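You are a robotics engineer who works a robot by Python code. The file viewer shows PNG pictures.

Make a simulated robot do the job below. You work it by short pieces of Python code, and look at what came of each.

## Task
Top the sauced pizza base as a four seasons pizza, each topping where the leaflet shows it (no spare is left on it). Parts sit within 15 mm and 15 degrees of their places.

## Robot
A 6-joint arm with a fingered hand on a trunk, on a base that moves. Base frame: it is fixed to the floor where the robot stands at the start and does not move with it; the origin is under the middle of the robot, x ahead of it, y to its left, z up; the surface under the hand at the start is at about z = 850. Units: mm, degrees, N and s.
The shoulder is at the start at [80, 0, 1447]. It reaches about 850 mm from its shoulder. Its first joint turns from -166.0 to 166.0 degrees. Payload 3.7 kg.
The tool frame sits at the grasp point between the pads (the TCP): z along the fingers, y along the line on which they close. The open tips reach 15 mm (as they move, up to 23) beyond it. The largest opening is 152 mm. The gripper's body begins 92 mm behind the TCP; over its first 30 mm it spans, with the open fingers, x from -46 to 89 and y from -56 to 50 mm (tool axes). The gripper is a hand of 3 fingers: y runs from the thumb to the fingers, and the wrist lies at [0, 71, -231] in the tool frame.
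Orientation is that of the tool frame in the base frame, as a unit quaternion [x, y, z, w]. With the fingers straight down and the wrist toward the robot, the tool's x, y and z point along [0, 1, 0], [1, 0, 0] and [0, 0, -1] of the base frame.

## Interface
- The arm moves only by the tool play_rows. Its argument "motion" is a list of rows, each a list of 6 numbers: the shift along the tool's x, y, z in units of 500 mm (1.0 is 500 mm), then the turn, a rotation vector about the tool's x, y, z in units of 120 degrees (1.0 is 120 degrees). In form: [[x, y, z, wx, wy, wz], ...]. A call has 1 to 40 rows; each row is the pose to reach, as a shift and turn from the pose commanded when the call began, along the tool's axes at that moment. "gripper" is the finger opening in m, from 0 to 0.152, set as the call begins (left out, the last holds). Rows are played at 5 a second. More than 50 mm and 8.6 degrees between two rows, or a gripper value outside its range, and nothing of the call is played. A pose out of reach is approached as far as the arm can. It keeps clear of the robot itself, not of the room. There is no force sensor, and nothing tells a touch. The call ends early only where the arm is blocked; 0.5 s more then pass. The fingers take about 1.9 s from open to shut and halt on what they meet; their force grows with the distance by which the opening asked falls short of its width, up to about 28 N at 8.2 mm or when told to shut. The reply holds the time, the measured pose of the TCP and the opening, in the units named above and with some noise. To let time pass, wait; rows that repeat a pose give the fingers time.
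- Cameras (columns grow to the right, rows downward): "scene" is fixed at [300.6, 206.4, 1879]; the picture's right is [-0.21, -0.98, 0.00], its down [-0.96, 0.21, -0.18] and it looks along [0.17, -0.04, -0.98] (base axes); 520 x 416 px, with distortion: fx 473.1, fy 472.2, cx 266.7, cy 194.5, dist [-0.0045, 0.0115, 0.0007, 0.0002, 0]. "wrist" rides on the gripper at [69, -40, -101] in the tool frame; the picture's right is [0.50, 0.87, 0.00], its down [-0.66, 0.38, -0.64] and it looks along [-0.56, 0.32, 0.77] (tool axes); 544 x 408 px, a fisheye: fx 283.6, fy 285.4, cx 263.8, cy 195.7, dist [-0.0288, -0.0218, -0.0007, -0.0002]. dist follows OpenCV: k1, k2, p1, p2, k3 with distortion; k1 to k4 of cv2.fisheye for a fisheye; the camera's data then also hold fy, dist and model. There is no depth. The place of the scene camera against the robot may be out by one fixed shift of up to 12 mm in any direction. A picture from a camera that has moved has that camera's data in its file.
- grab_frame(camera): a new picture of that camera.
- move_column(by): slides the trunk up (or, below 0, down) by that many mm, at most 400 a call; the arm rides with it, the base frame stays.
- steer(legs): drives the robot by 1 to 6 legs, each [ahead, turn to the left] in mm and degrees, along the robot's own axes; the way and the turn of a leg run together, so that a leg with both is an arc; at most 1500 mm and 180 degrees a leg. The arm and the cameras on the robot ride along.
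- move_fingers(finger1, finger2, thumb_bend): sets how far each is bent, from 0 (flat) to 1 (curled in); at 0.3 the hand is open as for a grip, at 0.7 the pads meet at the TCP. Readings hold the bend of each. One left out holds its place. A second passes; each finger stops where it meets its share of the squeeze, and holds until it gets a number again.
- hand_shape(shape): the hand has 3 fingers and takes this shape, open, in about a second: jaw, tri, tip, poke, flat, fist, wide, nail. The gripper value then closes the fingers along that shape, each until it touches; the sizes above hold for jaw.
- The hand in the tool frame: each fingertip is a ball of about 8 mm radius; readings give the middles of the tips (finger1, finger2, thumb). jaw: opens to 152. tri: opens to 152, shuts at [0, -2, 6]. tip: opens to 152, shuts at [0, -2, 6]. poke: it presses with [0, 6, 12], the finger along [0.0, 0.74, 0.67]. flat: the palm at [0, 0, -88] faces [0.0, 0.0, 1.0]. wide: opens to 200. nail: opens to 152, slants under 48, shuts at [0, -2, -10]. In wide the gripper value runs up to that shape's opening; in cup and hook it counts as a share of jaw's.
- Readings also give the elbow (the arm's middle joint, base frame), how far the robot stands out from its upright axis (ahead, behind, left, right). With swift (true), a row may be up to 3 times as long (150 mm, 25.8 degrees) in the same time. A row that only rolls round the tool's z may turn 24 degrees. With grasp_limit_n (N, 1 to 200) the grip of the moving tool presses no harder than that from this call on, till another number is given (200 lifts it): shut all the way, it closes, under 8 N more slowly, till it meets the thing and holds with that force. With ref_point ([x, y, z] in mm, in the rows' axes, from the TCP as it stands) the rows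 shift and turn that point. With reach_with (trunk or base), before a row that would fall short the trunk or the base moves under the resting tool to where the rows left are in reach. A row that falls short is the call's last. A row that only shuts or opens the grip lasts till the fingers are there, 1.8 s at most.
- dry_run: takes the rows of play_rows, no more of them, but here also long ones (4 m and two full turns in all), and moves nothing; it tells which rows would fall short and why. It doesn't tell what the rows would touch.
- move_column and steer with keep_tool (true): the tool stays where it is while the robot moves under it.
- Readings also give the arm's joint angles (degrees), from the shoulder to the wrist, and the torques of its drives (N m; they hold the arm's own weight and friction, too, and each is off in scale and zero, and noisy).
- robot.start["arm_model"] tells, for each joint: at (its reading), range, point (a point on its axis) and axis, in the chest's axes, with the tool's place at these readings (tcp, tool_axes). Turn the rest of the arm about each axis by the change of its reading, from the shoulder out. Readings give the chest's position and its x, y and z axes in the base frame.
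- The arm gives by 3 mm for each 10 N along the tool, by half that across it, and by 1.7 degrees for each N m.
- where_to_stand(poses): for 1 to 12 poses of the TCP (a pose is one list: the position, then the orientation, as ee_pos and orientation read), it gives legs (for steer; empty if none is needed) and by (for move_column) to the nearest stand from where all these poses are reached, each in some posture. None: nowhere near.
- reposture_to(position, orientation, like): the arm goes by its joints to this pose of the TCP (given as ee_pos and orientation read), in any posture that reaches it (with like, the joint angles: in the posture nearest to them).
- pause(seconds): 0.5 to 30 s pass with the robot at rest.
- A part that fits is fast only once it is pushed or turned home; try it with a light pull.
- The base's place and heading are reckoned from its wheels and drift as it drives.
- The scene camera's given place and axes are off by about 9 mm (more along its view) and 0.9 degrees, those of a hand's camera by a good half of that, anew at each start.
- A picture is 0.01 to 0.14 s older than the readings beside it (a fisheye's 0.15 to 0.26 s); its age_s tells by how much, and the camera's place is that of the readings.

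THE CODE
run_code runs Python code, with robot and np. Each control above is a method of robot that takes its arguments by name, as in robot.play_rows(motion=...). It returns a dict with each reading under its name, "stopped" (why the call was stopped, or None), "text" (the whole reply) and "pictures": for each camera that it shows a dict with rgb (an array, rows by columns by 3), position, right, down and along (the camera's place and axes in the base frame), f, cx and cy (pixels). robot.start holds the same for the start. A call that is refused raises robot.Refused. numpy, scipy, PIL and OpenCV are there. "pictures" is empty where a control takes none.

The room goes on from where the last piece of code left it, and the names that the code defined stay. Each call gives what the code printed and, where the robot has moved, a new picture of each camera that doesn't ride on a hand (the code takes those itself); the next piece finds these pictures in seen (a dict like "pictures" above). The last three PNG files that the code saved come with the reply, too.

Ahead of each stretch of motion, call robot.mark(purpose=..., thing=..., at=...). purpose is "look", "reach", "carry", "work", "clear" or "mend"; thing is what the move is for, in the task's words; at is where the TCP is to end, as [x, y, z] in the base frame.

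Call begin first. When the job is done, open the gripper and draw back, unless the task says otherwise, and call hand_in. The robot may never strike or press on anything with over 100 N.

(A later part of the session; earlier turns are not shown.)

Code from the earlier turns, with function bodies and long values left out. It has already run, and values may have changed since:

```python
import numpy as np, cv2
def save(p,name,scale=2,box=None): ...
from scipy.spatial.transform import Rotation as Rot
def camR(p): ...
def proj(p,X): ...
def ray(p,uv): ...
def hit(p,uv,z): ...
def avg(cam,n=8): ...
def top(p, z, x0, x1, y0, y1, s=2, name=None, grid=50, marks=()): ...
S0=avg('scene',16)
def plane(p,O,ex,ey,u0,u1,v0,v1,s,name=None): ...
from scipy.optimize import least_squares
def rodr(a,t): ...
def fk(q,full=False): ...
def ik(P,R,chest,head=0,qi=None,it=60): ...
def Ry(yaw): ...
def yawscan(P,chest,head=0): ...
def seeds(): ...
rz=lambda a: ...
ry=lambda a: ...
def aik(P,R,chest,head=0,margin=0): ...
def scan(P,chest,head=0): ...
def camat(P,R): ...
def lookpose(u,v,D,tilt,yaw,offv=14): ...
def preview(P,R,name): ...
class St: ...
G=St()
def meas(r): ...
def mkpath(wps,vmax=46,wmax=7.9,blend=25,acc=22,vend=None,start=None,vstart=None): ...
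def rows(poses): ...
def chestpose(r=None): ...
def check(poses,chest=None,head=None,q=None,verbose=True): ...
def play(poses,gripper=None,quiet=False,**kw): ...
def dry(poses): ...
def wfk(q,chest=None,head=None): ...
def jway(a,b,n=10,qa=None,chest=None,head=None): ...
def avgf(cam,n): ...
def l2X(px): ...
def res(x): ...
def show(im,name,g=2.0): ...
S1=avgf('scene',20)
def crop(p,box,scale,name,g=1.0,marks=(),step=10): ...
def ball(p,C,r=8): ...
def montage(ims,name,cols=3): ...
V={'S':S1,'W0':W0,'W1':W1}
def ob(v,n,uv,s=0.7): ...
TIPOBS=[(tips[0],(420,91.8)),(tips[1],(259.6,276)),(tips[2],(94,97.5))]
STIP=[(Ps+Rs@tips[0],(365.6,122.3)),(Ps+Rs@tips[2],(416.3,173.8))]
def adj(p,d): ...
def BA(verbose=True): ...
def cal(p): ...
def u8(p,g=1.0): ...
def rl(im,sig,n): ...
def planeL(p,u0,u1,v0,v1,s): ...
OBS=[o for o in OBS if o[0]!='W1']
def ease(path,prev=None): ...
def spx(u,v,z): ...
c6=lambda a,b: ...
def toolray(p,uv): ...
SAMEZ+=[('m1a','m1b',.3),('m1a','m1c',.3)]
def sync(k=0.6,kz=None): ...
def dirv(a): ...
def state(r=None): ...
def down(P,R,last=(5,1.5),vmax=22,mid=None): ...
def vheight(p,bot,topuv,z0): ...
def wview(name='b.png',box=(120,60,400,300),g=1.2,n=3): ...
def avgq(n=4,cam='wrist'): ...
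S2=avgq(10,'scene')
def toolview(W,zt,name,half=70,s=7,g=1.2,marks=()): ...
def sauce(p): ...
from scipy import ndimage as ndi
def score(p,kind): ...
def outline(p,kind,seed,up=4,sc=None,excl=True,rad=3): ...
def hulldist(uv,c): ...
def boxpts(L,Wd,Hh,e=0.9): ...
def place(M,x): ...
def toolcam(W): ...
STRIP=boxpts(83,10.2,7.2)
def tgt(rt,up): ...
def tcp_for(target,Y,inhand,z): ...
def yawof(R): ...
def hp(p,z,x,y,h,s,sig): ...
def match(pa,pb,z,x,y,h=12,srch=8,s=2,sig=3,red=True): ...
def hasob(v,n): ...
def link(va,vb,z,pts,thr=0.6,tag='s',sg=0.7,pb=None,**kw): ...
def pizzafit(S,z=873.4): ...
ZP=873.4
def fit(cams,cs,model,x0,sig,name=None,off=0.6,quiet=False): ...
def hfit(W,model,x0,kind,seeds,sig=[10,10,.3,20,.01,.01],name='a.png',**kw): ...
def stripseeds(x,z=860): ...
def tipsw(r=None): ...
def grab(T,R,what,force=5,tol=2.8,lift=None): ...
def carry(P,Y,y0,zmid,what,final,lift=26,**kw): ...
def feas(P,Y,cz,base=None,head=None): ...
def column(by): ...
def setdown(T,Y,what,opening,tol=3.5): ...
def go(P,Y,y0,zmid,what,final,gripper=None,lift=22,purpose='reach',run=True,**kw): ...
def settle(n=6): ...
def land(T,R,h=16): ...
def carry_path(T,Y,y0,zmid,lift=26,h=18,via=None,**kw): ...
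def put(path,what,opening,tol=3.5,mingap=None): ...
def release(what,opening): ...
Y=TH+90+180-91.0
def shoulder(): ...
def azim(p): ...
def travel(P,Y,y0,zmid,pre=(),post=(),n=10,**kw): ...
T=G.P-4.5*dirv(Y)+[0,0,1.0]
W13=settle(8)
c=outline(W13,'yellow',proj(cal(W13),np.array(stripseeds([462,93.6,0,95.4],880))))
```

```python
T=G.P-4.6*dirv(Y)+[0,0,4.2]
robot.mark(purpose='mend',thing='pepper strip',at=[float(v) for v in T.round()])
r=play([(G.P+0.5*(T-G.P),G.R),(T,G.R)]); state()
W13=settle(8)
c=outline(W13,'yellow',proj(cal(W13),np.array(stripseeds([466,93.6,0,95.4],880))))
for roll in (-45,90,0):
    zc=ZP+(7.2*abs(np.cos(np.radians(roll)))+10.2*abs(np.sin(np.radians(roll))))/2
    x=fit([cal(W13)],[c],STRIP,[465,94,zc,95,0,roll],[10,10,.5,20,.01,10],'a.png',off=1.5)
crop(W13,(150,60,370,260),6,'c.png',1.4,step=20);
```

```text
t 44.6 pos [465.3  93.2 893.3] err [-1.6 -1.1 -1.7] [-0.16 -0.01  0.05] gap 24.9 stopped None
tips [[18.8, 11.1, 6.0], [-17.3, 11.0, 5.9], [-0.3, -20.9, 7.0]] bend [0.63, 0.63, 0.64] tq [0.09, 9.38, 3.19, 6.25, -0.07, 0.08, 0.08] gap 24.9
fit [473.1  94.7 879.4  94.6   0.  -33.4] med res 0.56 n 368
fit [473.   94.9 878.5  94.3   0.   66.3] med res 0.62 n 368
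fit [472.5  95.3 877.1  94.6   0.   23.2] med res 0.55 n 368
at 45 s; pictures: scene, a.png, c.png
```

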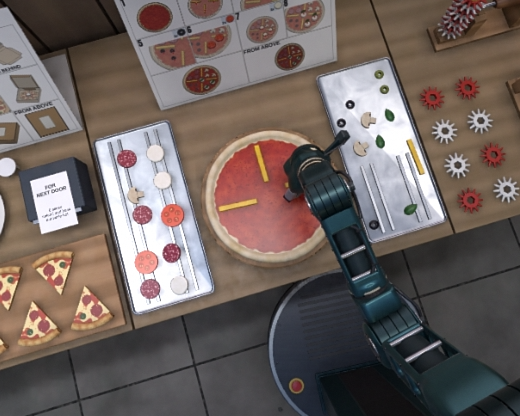

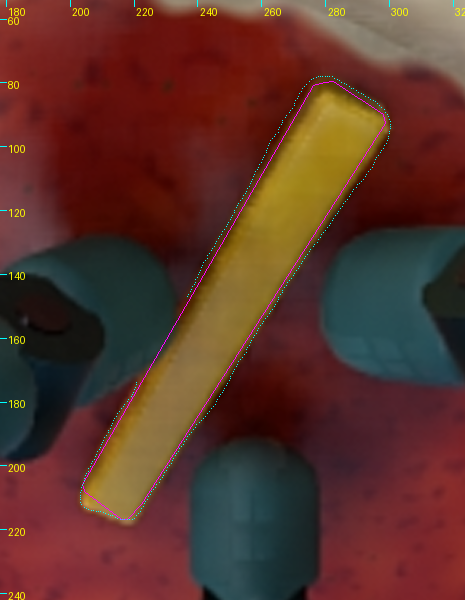

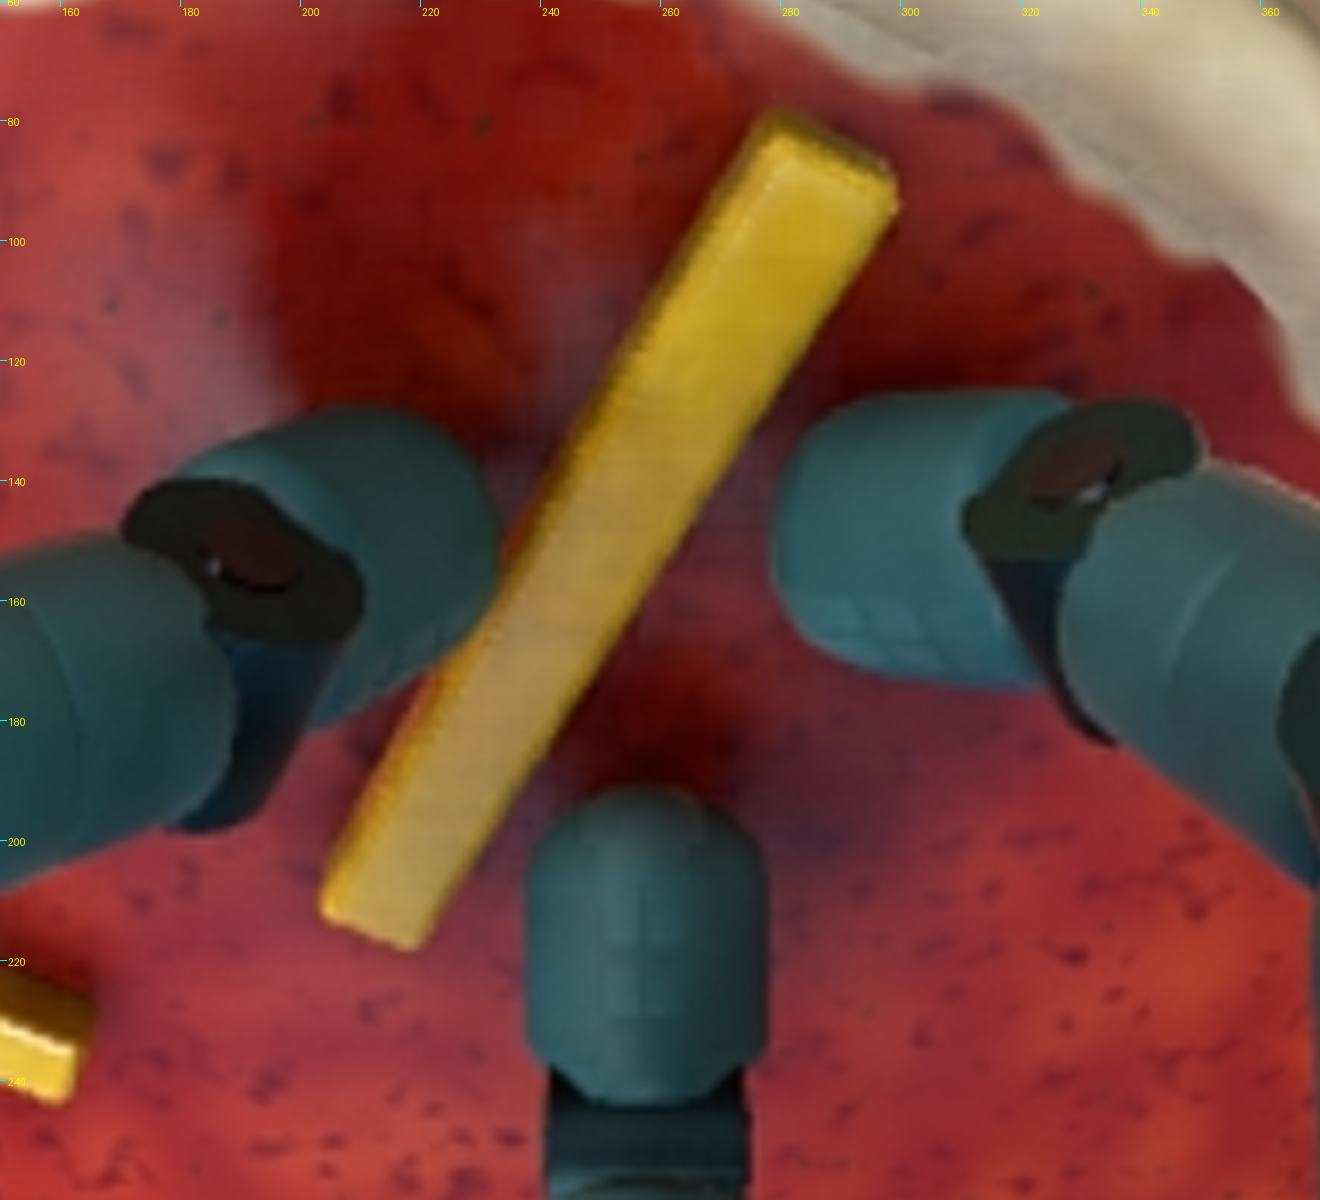

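```python
p0=G.P.copy(); T=np.array([455.2,p0[1]-0.8,890.4])
robot.mark(purpose='mend',thing='pepper strip',at=[float(v) for v in T.round()])
r=play([(np.array([p0[0]-0.5,p0[1],890.8]),G.R),(np.array([462.5,p0[1]-.3,890.4]),G.R),(np.array([458,p0[1]-.6,890.4]),G.R),(T,G.R)]); state()
W13=settle(8); V['W13']=W13
x=hfit(W13,STRIP,[463,95,877,95,0,0],'yellow',stripseeds([463,95,0,95],880),off=1.5); print(tgt(74.6,0))
crop(W13,(150,60,370,260),6,'c.png',1.4,step=20);
```

```text
t 46.5 pos [454.7  92.3 889.3] err [-0.5 -1.2 -1.1] [-0.15 -0.33  0.13] gap 27.9 stopped None
tips [[17.0, 9.9, 5.1], [-16.6, 10.3, 4.6], [0.0, -21.5, 6.0]] bend [0.64, 0.64, 0.63] tq [-0.45, 7.23, 2.88, 4.88, 0.19, -0.41, 0.01] gap 27.9
fit [457.9  94.9 877.   94.1   0.   -0. ] med res 0.48 n 317
[462.74170669  94.92115398]
at 47 s; pictures: scene, a.png, c.png
```

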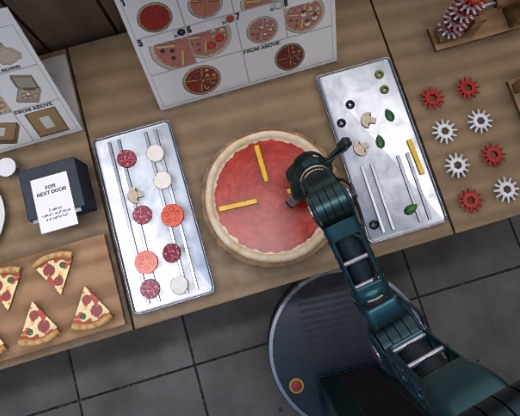

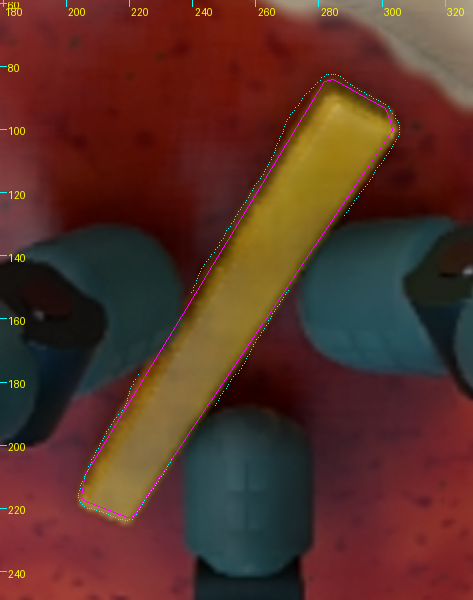

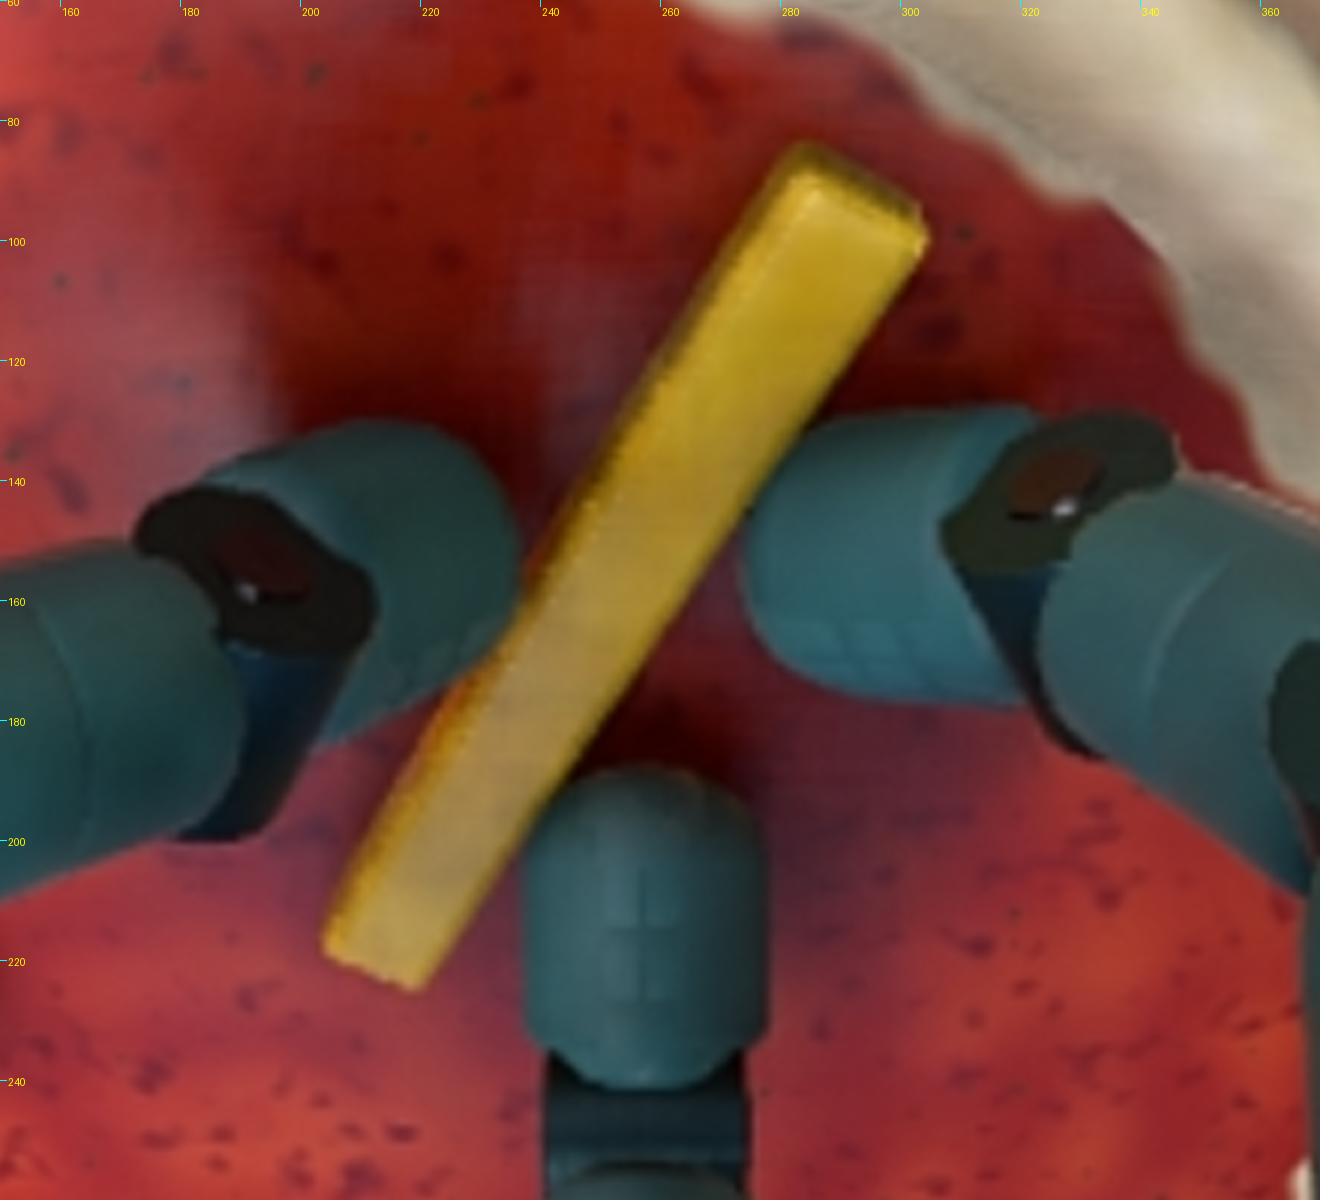

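```python
crop(S0,(0,220,520,416),3.2,'a.png',2.0,step=20)
crop(W13,(330,100,544,408),4,'b.png',2.5,step=20)
p=cal(S0); e=hit(p,[[133.5,328.5],[439,239.5]],852); print(e,np.degrees(np.arctan2(*(e[0]-e[1])[[1,0]])))
poses=[[*P,*Rot.from_matrix(Ry(y)).as_quat()] for P,y in (([604,408,880],190),([520,465,875],190),([630,-48,870],150),([586,-130,852],140),([348,-35,870],120),([370,165,890],150))]
print(robot.where_to_stand(poses=[[float(v) for v in q] for q in poses])['text'])
```

```text
[[ 238.5048729   511.51364349  852.        ]
 [ 290.09090991 -168.33003371  852.        ]] 94.33924628456967
legs: [[0.0, 45.0], [106.1, 0.0], [0.0, -30.0]]
by: -100.0
at 47 s; pictures: scene, a.png, b.png
```

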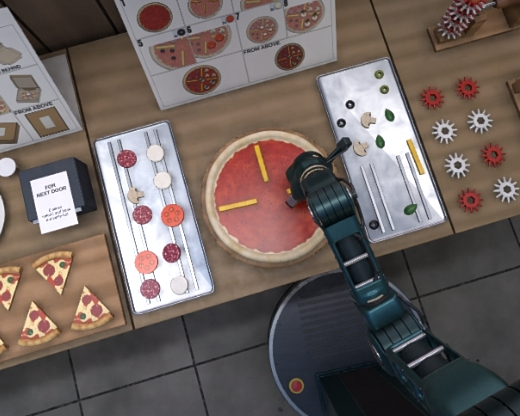

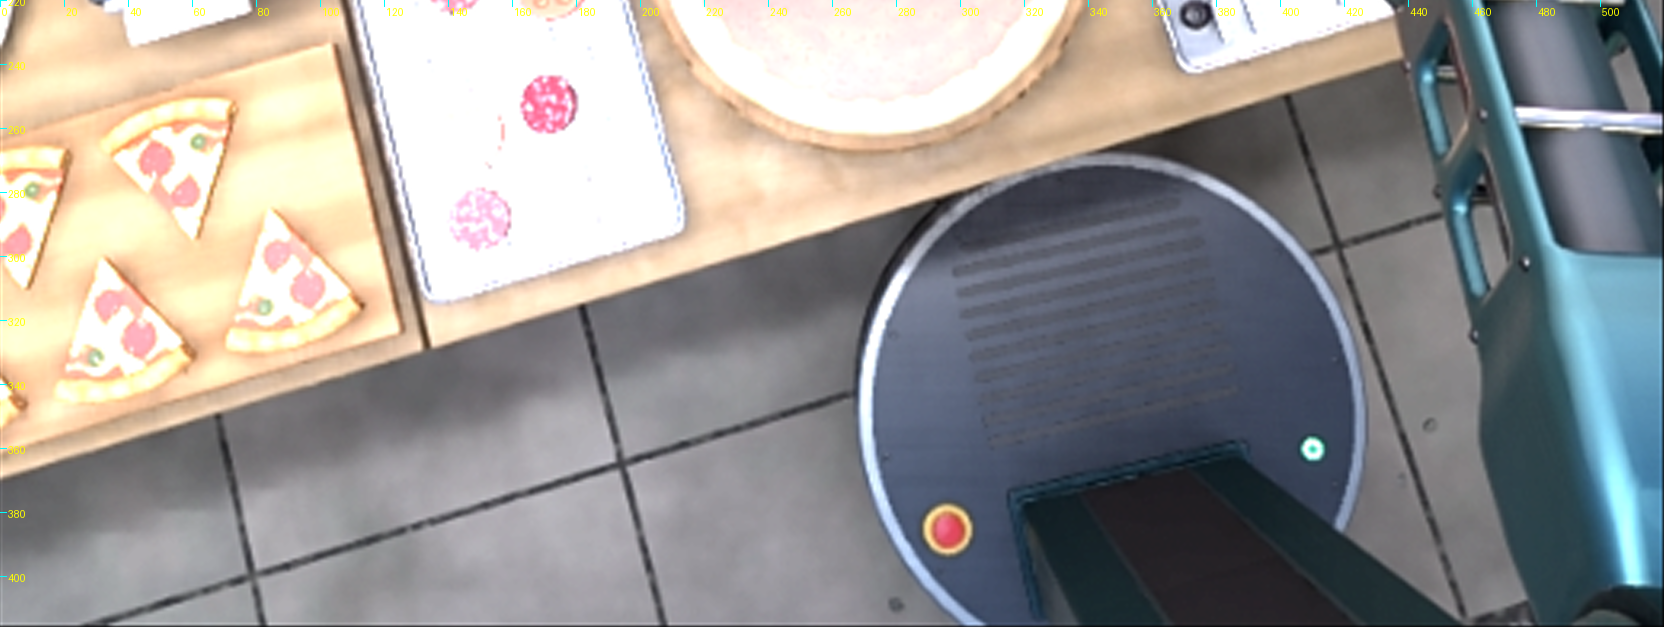

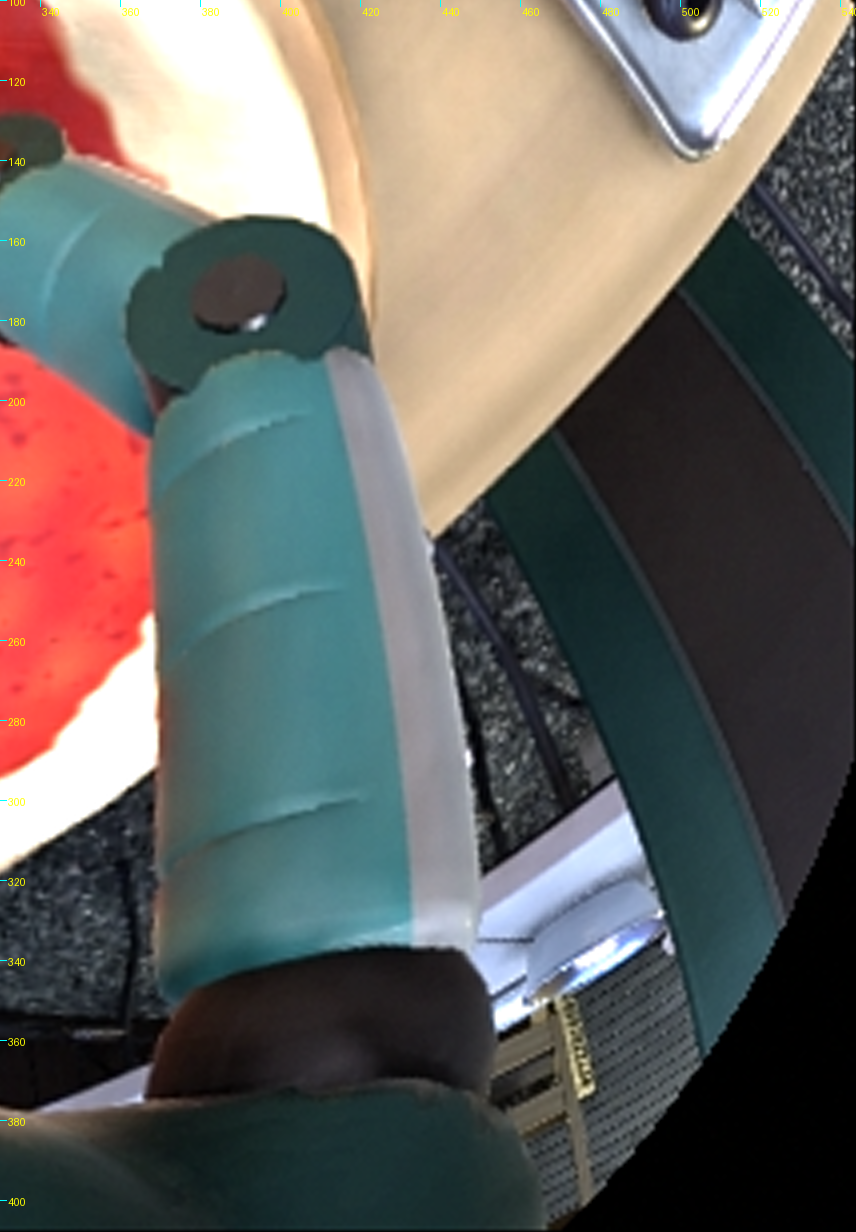

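```python
sync(0.5)
Y0=184.0; Y=125.0; T=np.array([480,20,935.])
for base,hd in (((-92,0),0),((-92,0),65),((-20,154),65),((-20,154),5)): print(feas(T,Y,1388,base,hd))
r=go(T,Y,Y0,935,'pepper strip',T,purpose='clear',lift=20)
S4=avgq(10,'scene')
for t,a in ((tgt(-74.6,0),92),(tgt(0,74.6),5)): hfit(S4,STRIP,[*t,877,a,0,0],'yellow',stripseeds([*t,0,a],880),name=None,off=0.8)
robot.mark(purpose='reach',thing='pepper strip',at=[512,-138,875])
r=robot.steer(legs=[[-90,0],[0,65],[170,0],[0,-60]],keep_tool=True); G.last=r; print(r['text'])
```

```text
25(J6)
  35(J6)
  26(J7)
  29(J6)
n 12 q end [ -12.   15.    0.  105.  -37.  -99. -126.] min [ -16.    5.    0.  105.  -37.  -99. -169.] max [ -12.   15.    0.  113.   -8.  -76. -126.]
t 50.0 pos [481.4  20.3 935.1] err [1.4 0.3 0.1] [ 0.07 -0.22  0.02] gap 25.9 stopped None
fit [449.6 243.6 877.   91.    0.   -0. ] med res 0.95 n 106
fit [530.8 177.4 877.    4.    0.   -0. ] med res 0.18 n 107
time: 74.5
ee_pos: [478.1, 10.4, 935.5]
orientation: [-0.29, 0.957, -0.002, 0.001]
finger_gap: 25.9
shape: tip
bend: [0.63, 0.63, 0.63]
fingertips: [[19.4, 11.4, 5.2], [-18.9, 11.5, 6.0], [-0.5, -22.7, 5.8]]
joint angles: [19.5, 19.2, 0.0, 98.1, -25.7, -85.6, -143.2]
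joint torques: [-0.08, 12.34, 3.14, 6.49, -0.28, 0.06, 0.04]
elbow: [198.3, 131.6, 1076.4]
trunk travel left (down, up): [-748.0, 92.0]
robot x, y, heading: [-25.9, 162.0, 5.4]
stands out: [536.0, 268.0, 304.0, 304.0]
chest position: [-23.4, 159.3, 1387.2]
chest axes: [[0.9957, 0.0922, 0.0], [-0.0922, 0.9957, 0.0], [0.0, 0.0, 1.0]]
at 75 s; pictures: scene
```

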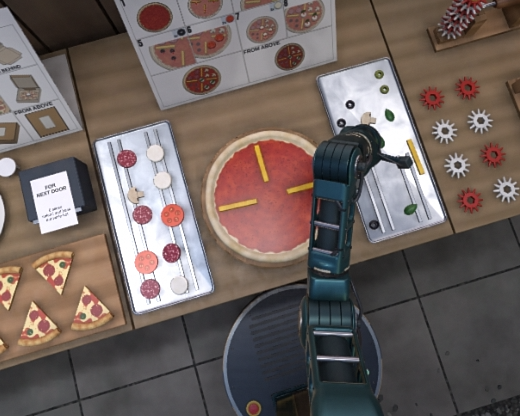

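```python
W14=settle(8); r=G.last; G.P,G.R=meas(r); print(G.P,wfk(np.array(r['joint angles']))[0],r['chest position'],r['robot x, y, heading'])
V['W14']=W14; NEW={'W14'}; LAG={'W3':3,'W4':3,'W6':8,'W9':5,'W11':8,'W10':2}
G.db=np.zeros(3); CB=np.array([450,160,0.])
def moved(p,db):
    q=dict(p); Rb=rz(db[2]); q['position']=Rb@(p['position']-CB)+CB+[db[0],db[1],0]
    for k in ('right','down','along'): q[k]=Rb@p[k]
    return q
def calv(v):
    p=cal(V[v]); return moved(p,G.db) if v in NEW else p
def BA(verbose=True):
    from scipy.sparse import lil_matrix
    names=sorted({o[1] for o in OBS}); wv=[v for v in V if v[0]=='W' and any(o[0]==v for o in OBS)]
    X0=[]
    for n in names:
        if n in G.LM: X0.append(G.LM[n]); continue
        o=[o for o in OBS if o[1]==n]; Am=np.zeros((3,3)); b=np.zeros(3)
        for v,_,uv,_ in o:
            p=calv(v); d=ray(p,uv)[0]; M=np.eye(3)-np.outer(d,d); Am+=M; b+=M@p['position']
        Am[2,2]+=1; b[2]+=873 if n[0]=='s' else 860
        X0.append(np.linalg.solve(Am,b))
    ni={n:i for i,n in enumerate(names)}; nv=len(wv)
    byv={v:[o for o in OBS if o[0]==v] for v in V}; byv={v:(np.array([ni[o[1]] for o in a]),np.array([o[2] for o in a]),np.array([o[3] for o in a])[:,None],a) for v,a in byv.items() if a}
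    tc=camat(np.zeros(3),np.eye(3)); sv=np.array([[.1,.1,.1,.6,.6,.6]])*np.array([[LAG.get(v,1)] for v in wv])
    sz=np.array([(ni[a],ni[b],s) for a,b,s in SAMEZ if a in ni and b in ni]); ia,ib=sz[:,0].astype(int),sz[:,1].astype(int)
    def f(x):
        dw,ds,db=x[:6],x[6:12],x[12:15]; dv=x[15:15+6*nv].reshape(-1,6); X=x[15+6*nv:].reshape(-1,3); r=[]
        for v,(idx,uv,sg,_) in byv.items():
            p=adj(V[v],ds) if v[0]=='S' else adj(V[v],dw+dv[wv.index(v)])
            if v in NEW: p=moved(p,db)
            r.append(((proj(p,X[idx])-uv)/sg).ravel())
        p=adj(tc,dw); r.append((proj(p,np.array([t[0] for t in TIPOBS]))-np.array([t[1] for t in TIPOBS])).ravel()/2)
        p=adj(S1,ds); r.append((proj(p,np.array([t[0] for t in STIP]))-np.array([t[1] for t in STIP])).ravel()/1.2)
        r.append(dw/[.5,.5,.5,3,3,3]); r.append(ds/[.8,.8,.8,9,9,12]); r.append(db/[20,20,3]); r.append((dv/sv).ravel())
        r.append((X[ia,2]-X[ib,2])/sz[:,2])
        return np.concatenate(r)
    s=least_squares(f,np.r_[G.dw,G.ds,G.db,np.zeros(6*nv),np.ravel(X0)],loss='soft_l1',f_scale=2,max_nfev=25,x_scale='jac')
    G.dw,G.ds,G.db=s.x[:6],s.x[6:12],s.x[12:15]; X=s.x[15+6*nv:].reshape(-1,3); G.LM={n:X[i] for n,i in ni.items()}
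    G.dv=dict(zip(wv,s.x[15:15+6*nv].reshape(-1,6)))
    sd=np.sqrt(np.diag(np.linalg.pinv(s.jac.T@s.jac)))
    print('dw',G.dw.round(2),sd[:6].round(2)); print('ds',G.ds.round(2),sd[6:12].round(2)); print('db',G.db.round(2),sd[12:15].round(2),'rms',s.fun.std().round(2))
    for v in wv: print(v,G.dv[v].round(2),end='; ')
    k=0
    for v,(_,_,_,a) in byv.items():
        for o in a:
            if np.abs(s.fun[k:k+2]).max()>2.5: print('\n  big',v,o[1],s.fun[k:k+2].round(1),end='')
            k+=2
    print('\ntips',s.fun[k:k+2*len(TIPOBS)+2*len(STIP)].round(1))
    for n in names:
        if n[0]!='s' or n==G.sref: print(n,G.LM[n].round(1),sd[15+6*nv+3*ni[n]+2].round(1),end=' | ')
crop(W14,(0,0,544,408),3,'a.png',1.3,[proj(cal(W14),G.LM[n]) for n in G.LM],step=20)
top(u8(cal(W14),1.2),860,300,720,-200,250,3,'t.png');
```

```text
[478.   10.4 935.4] [478.04819913   9.89519592 935.11309799] [-23.4, 159.2, 1387.2] [-25.9, 162.0, 5.4]
at 75 s; pictures: scene, a.png, t.png
```

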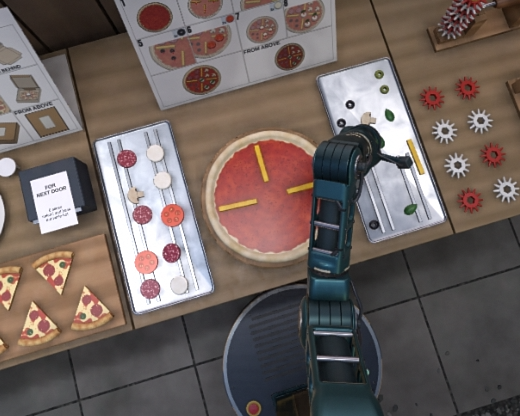

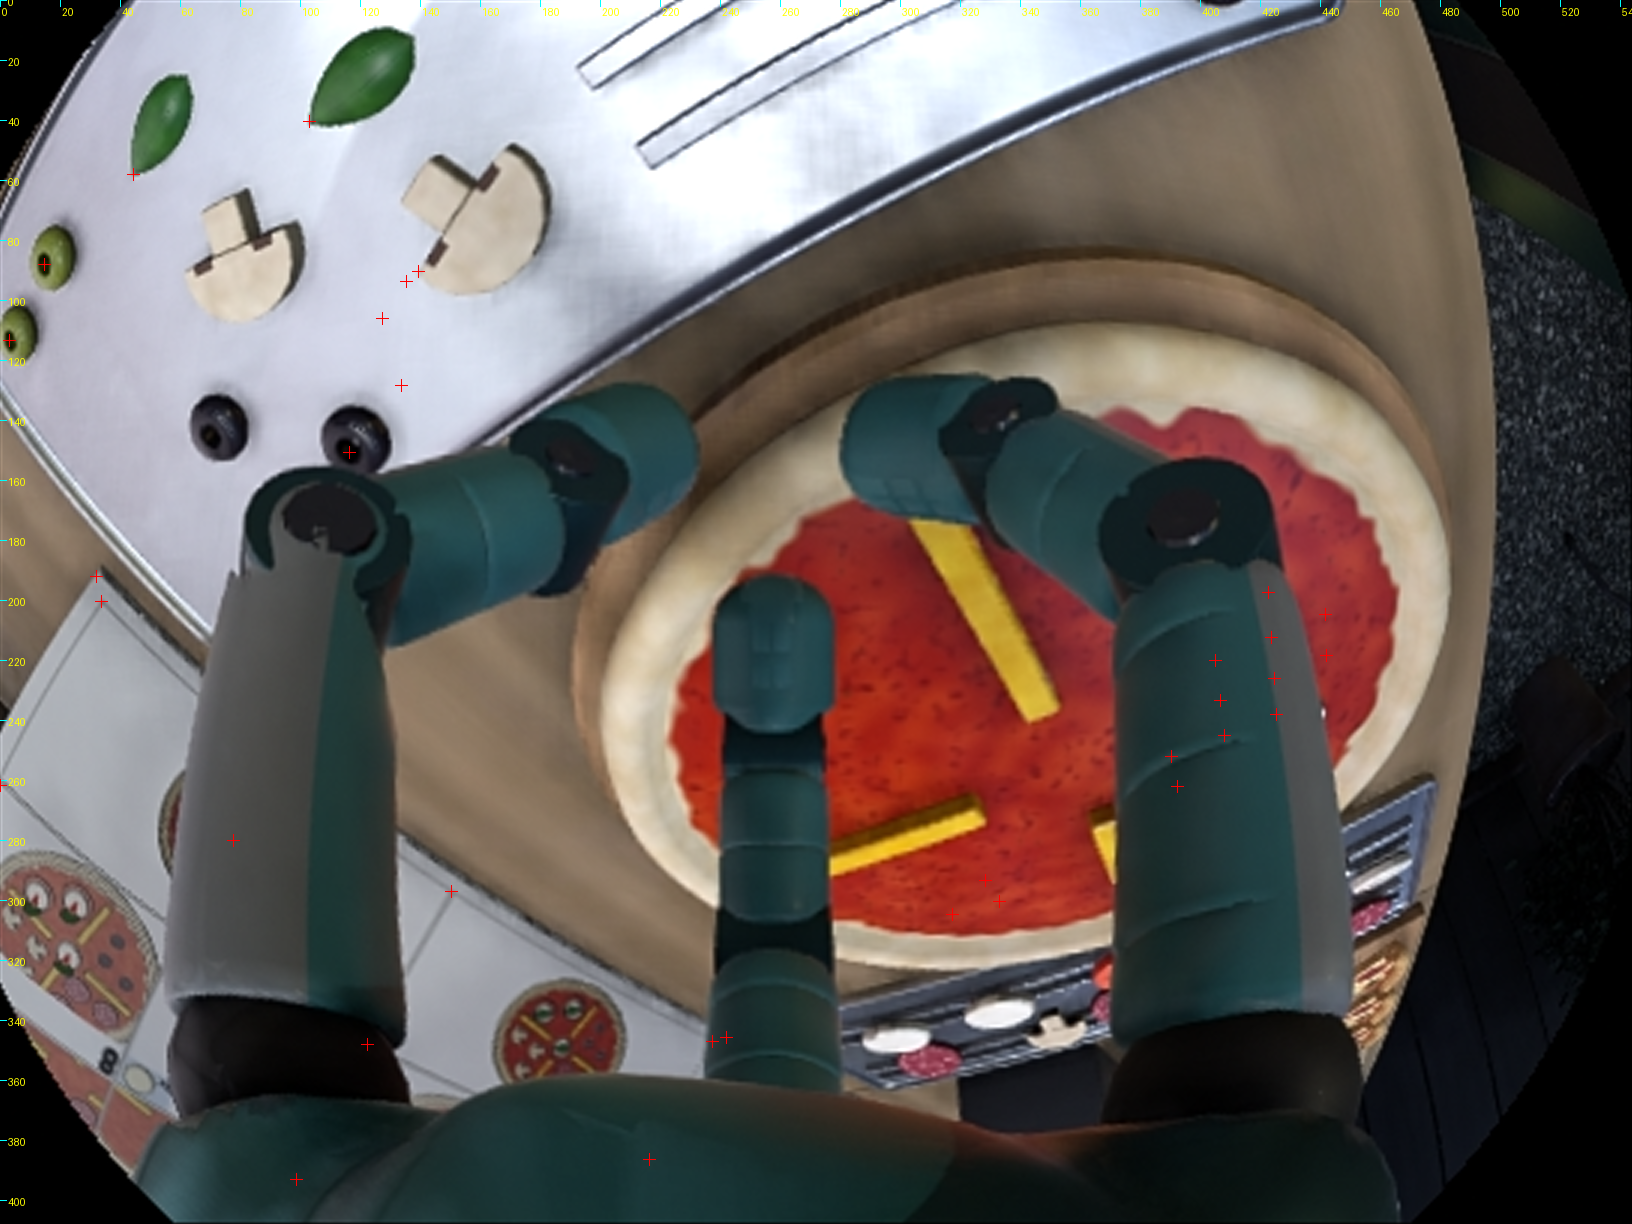

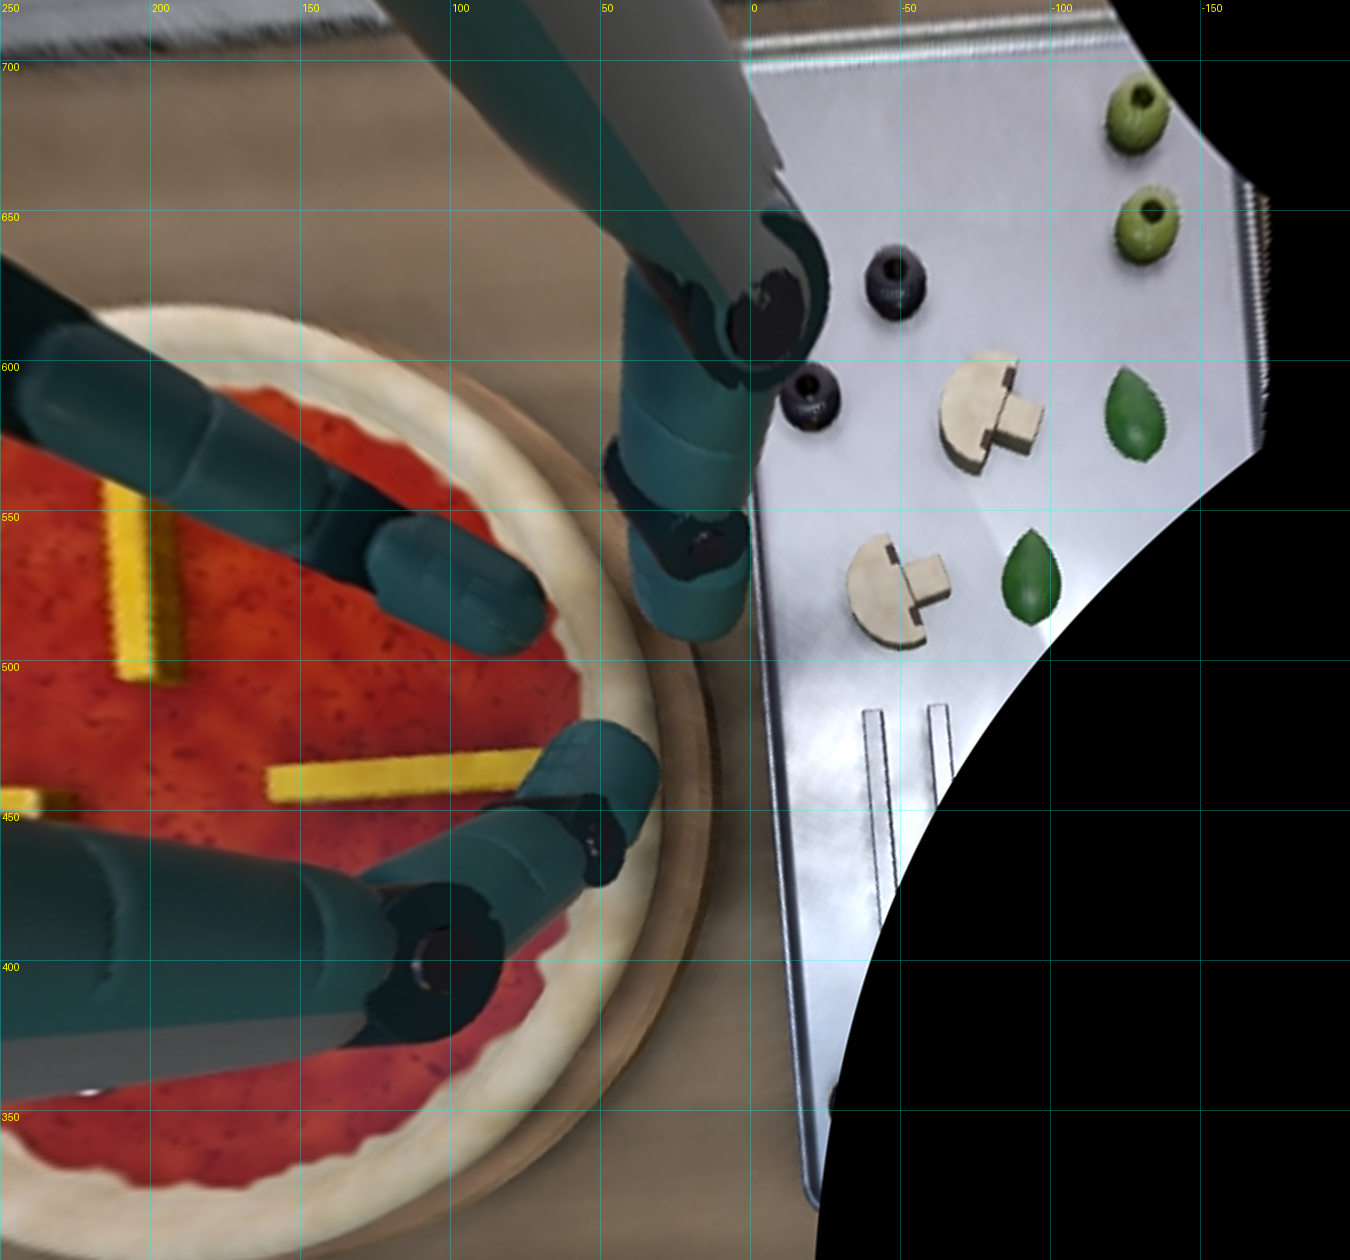

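```python
for n,a in dict(go1=(44,265),go2=(11,341),bo2=(348,453),bo1=(210,436),lA=(311,124),lB=(135,174),g1=(451,889)).items(): ob('W14',n,np.array(a)/3,0.8)
for n,a in dict(go1=(1004,44),bo2=(1036,630),lB=(1194,173),lA=(1320,403),g2=(379,415),g1=(455,906)).items(): ob('W12',n,np.array(a)/3,0.8)
ob('S','bo1',c6(299,385),0.5); SAMEZ.append(('bo1','bo2',0.3))
def hp(p,z,x,y,h,s,sig):
    im=top(p,z,x-h,x+h,y-h,y+h,s).astype(np.float32).clip(0); L=np.log(im+8)
    g=L[...,0]*0.7+L[...,1]*0.3
    return (ndi.gaussian_filter(g,0.4*s)-ndi.gaussian_filter(g,sig*s)).astype(np.float32),im
def link(va,vbs,z,pts,thr=0.62):
    pa=calv(va); cnt={}
    for x,y in pts:
        for vb in vbs:
            pb=cal(S2) if vb=='S' else calv(vb)
            m=match(pa,pb,z,x,y,h=14 if vb=='S' else 10,srch=6,sig=5 if vb=='S' else 3)
            if m is None or m[1]<thr: continue
            n='s%s_%d_%d'%(va,x,y)
            if not hasob(va,n): ob(va,n,proj(pa,np.array([x,y,z])),0.6); SAMEZ.append((G.sref,n,0.3))
            if not hasob(vb,n): ob(vb,n,proj(pb,np.array([x+m[0][0],y+m[0][1],z])),0.4 if vb=='S' else 0.7); cnt.setdefault(vb,[]).append(m[0])
    print(va,{k:(len(v),np.mean(v,0).round(1).tolist()) for k,v in cnt.items()})
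grid=[(x,y) for x in range(355,570,28) for y in range(65,280,28) if np.hypot(x-456,y-169)<106]
link('W8',['S','W7','W10','W13','W14'],873.4,grid); link('W13',['S','W10','W14','W12'],873.4,grid); link('W10',['S','W14'],873.4,grid); link('W14',['S'],873.4,grid)
BA()
```

```text
W8 {'W7': (7, [-0.8, -1.3]), 'W13': (7, [-0.1, 0.3]), 'W14': (4, [0.5, -2.5]), 'S': (8, [0.5, -0.1]), 'W10': (5, [0.8, 0.1])}
W13 {'S': (8, [0.9, -0.5]), 'W14': (5, [1.2, -2.1]), 'W10': (3, [1.2, 0.2]), 'W12': (3, [0.9, -3.2])}
W10 {'S': (5, [-0.8, -0.6]), 'W14': (4, [-1.3, -2.7])}
W14 {'S': (7, [0.1, 1.7])}
dw [-0.17  0.13 -0.48  3.75  3.32  1.22] [0.11 0.13 0.1  0.5  0.7  0.71]
ds [ 0.66  0.29  0.3  -0.95  6.95 -5.23] [0.29 0.24 0.11 4.28 5.27 2.76]
db [-0.86  0.58  0.01] [0.95 1.02 0.17] rms 0.43
W0 [-0.06 -0.02  0.03 -0.03 -0.51 -0.05]; W2 [ 0.02  0.03 -0.07 -0.01  0.07 -0.02]; W3 [-0.15 -0.1   0.08 -0.15  0.82 -0.73]; W4 [-0.06  0.    0.05  0.13  0.13  0.41]; W6 [-0.13  0.13 -0.04  0.16  0.03 -1.37]; W7 [ 0.    0.04  0.03 -0.27 -0.4   1.32]; W8 [-0.04  0.   -0.01  0.09 -0.38 -0.21]; W10 [-0.02  0.03 -0.06  0.2  -0.76 -0.07]; W12 [ 0.03 -0.01 -0.02 -0.07  0.37 -0.14]; W13 [-0.03 -0.01  0.03  0.08 -0.27 -0.64]; W14 [ 0.03 -0.   -0.   -0.    0.4  -0.49]; 
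  big W14 sW10_467_205 [-4.9  1.3]
tips [-0.4  2.3  0.  -0.4  1.7  1.9  1.1  0.1 -0.9 -1.3]
LBL [702.6 373.8 856.7] 1.6 | LBR [737.9 -43.9 856.7] 1.6 | bo1 [627.  -48.3 862.6] 1.2 | bo2 [589.4 -19.2 862.6] 1.1 | fa [751.5  66.3 894.4] 1.6 | g0 [708.6 367.7 861. ] 1.4 | g1 [724.6 165.2 862. ] 1.5 | g2 [741.1 -35.6 861.2] 1.3 | g3 [749.3 368.1 937.9] 1.5 | g4 [766.8 168.8 936.9] 1.7 | g5 [783.6 -30.1 937.9] 1.5 | g6 [ 810.7  172.  1013.6] 1.4 | go1 [ 646.8 -133.5  862.3] 1.2 | go2 [ 683.6 -130.2  862.9] 1.3 | gr1 [ 605.2 -236.1  859.3] 1.8 | gr2 [ 448.1 -333.9  859.4] 1.8 | gw1 [ 523.4 -242.5  859.3] 1.9 | gw2 [ 441.6 -248.3  859.2] 1.8 | gw3 [ 529.9 -327.1  859.4] 1.8 | lA [546.4 -94.9 854.4] 1.2 | lB [ 602.1 -126.7  854.4] 1.2 | lC [ 373.  -140.2  864.7] 2.4 | m1a [545.  -46.3 861.3] 1.3 | m1a0 [545.  -46.2 854.1] 1.4 | m1b [556.5 -42.4 861.3] 1.3 | m1c [563.7 -25.6 861.5] 1.3 | sW6_500_230 [501.3 227.9 874.1] 1.1 |
at 75 s; pictures: none, as the robot has not moved
```

```python
def cal(p):
    if p['model']=='fisheye': return adj(p,G.dw)
    q=adj(p,G.ds); return moved(q,-G.db) if G.now else q
def calv(v):
    G.now=False; p=cal(V[v]); G.now=True
    return moved(p,G.db) if v in NEW else p
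G.now=True; ZF=854.1; ZP=874.1
pz=pizzafit(S2,ZP); PC=pz[:2].copy(); print(pz,pizzafit(S4,ZP))
Rd=Ry(95)@Rot.from_euler('x',-8,degrees=True).as_matrix()
tp=np.array([[18.2,10.5,6],[-18.2,10.5,6],[0,-21,6]]); print((tp@Rd.T).round(1))
x4=np.array([481.2,-163.9,857.6,7,0,0]); A4=x4[:2]+33*dirv(7)[:2]
T=np.r_[A4,870.4+22]-Rd@tp[2]
path=mkpath([(np.array([500,-90,925.]),Rot.from_rotvec(0.6*Rot.from_matrix(Rd@G.R.T).as_rotvec()).as_matrix()@G.R),(T,Rd)],blend=40,vend=6); check(path)
robot.mark(purpose='reach',thing='pepper strip',at=[float(v) for v in (T-[0,0,23]).round()])
r=play(path); W15=settle(); state(); V['W15']=W15; NEW.add('W15')
x4=hfit(W15,STRIP,x4,'yellow',stripseeds(x4))
top(u8(cal(W15),1.2),861,430,620,-200,-50,6,'t.png',grid=10,marks=tipsw());
```

```text
[457.14811583 168.36710124 122.19257651] [457.43217774 169.63808253 121.59553658]
[[-19.1   9.6  -4.5]
 [ 17.2  12.8  -4.5]
 [  1.7 -19.9  -8.9]]
n 7 q end [  36.   44.    0.   47.  -27.  -73. -122.] min [  21.   21.    0.   47.  -27.  -85. -142.] max [  36.   44.    0.   96.  -25.  -73. -122.]
t 76.8 pos [ 513.5 -141.1  901. ] err [ 1.3 -1.1 -0.3] [ 0.14  0.13 -0.17] gap 25.9 stopped None
tips [[19.4, 11.4, 5.2], [-18.9, 11.5, 6.0], [0.5, -20.9, 6.6]] bend [0.63, 0.63, 0.63] tq [-0.3, 17.18, 3.05, 5.94, -0.22, -0.2, 0.01] gap 25.9
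fit [ 477.3 -163.1  857.6    7.1    0.    -0. ] med res 0.41 n 330
at 77 s; pictures: scene, a.png, t.png
```

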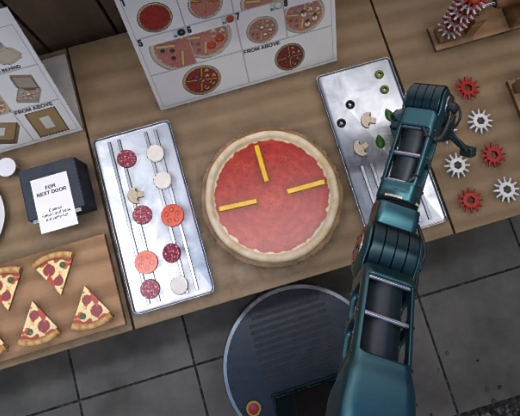

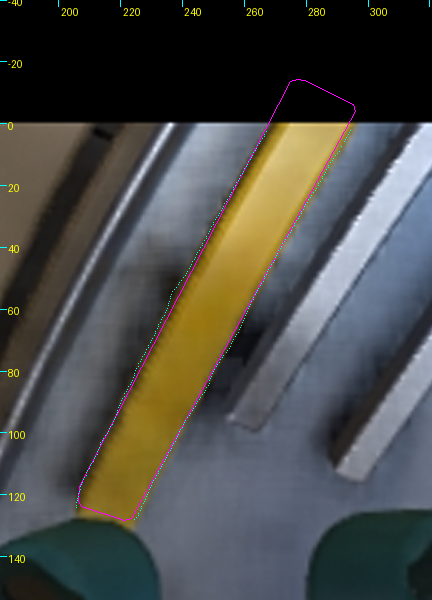

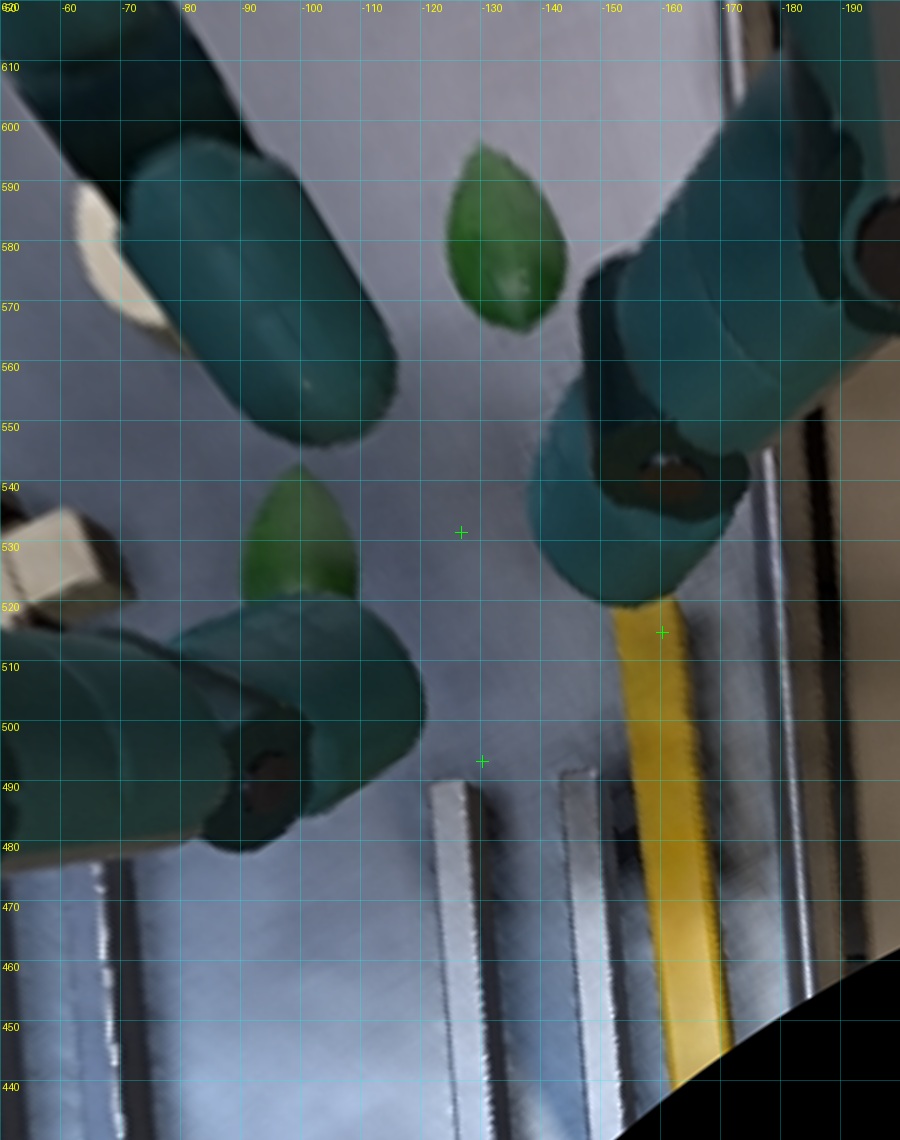

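```python
sync(0.8)
th=np.array([0.3,-21,6.4]); T=np.array([513.0,-158.2,868.7])-Rd@th
robot.mark(purpose='work',thing='pepper strip',at=[float(v) for v in (T+[37,19,0]).round()])
r=play(mkpath([(T+[0,0,10],Rd),(T,Rd)],vmax=12,acc=8,vend=2.5,vstart=8,blend=6)); state(); print(tipsw().round(1))
path=mkpath([(T+[37,19,0],Rd)],vmax=9,acc=4,vstart=4,vend=4); check(path)
r=play(path); state(); print(tipsw().round(1))
W=wview(box=(120,0,400,240))
```

```text
t 78.6 pos [ 511.4 -139.   880.2] err [-0.2 -0.7  2.2] [-0.3  -0.24 -0.08] gap 26.4 stopped None
tips [[19.4, 11.4, 5.2], [-18.9, 11.5, 6.0], [0.2, -19.4, 5.2]] bend [0.63, 0.63, 0.63] tq [-1.08, 15.14, 2.65, 4.94, 0.21, -0.26, 0.09] gap 26.4
[[ 491.1 -128.7  876.5]
 [ 529.2 -125.2  875.9]
 [ 512.8 -157.5  872.5]]
row 3 no ik [ 534. -127.  878.]
row 4 no ik [ 541. -123.  878.]
row 5 no ik [ 546. -121.  878.]
row 6 no ik [ 549. -119.  878.]
n 7 q end [  34.   50.    0.   30.  -29.  -64. -115.] min [  34.   46.    0.   30.  -29.  -67. -118.] max [  35.   50.    0.   38.  -28.  -64. -115.]
t 80.6 pos [ 543.8 -119.3  878.8] err [-4.8  0.   0.8] [ 0.04 -0.23 -0.08] gap 26.2 stopped None
tips [[19.4, 11.4, 5.2], [-18.9, 11.5, 6.0], [-0.5, -20.3, 5.6]] bend [0.63, 0.63, 0.63] tq [-0.33, 19.24, 3.09, 5.74, -0.27, -0.27, 0.01] gap 26.2
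[[ 523.5 -109.   875.2]
 [ 561.6 -105.5  874.5]
 [ 546.  -138.5  870.4]]
at 81 s; pictures: scene, b.png
```

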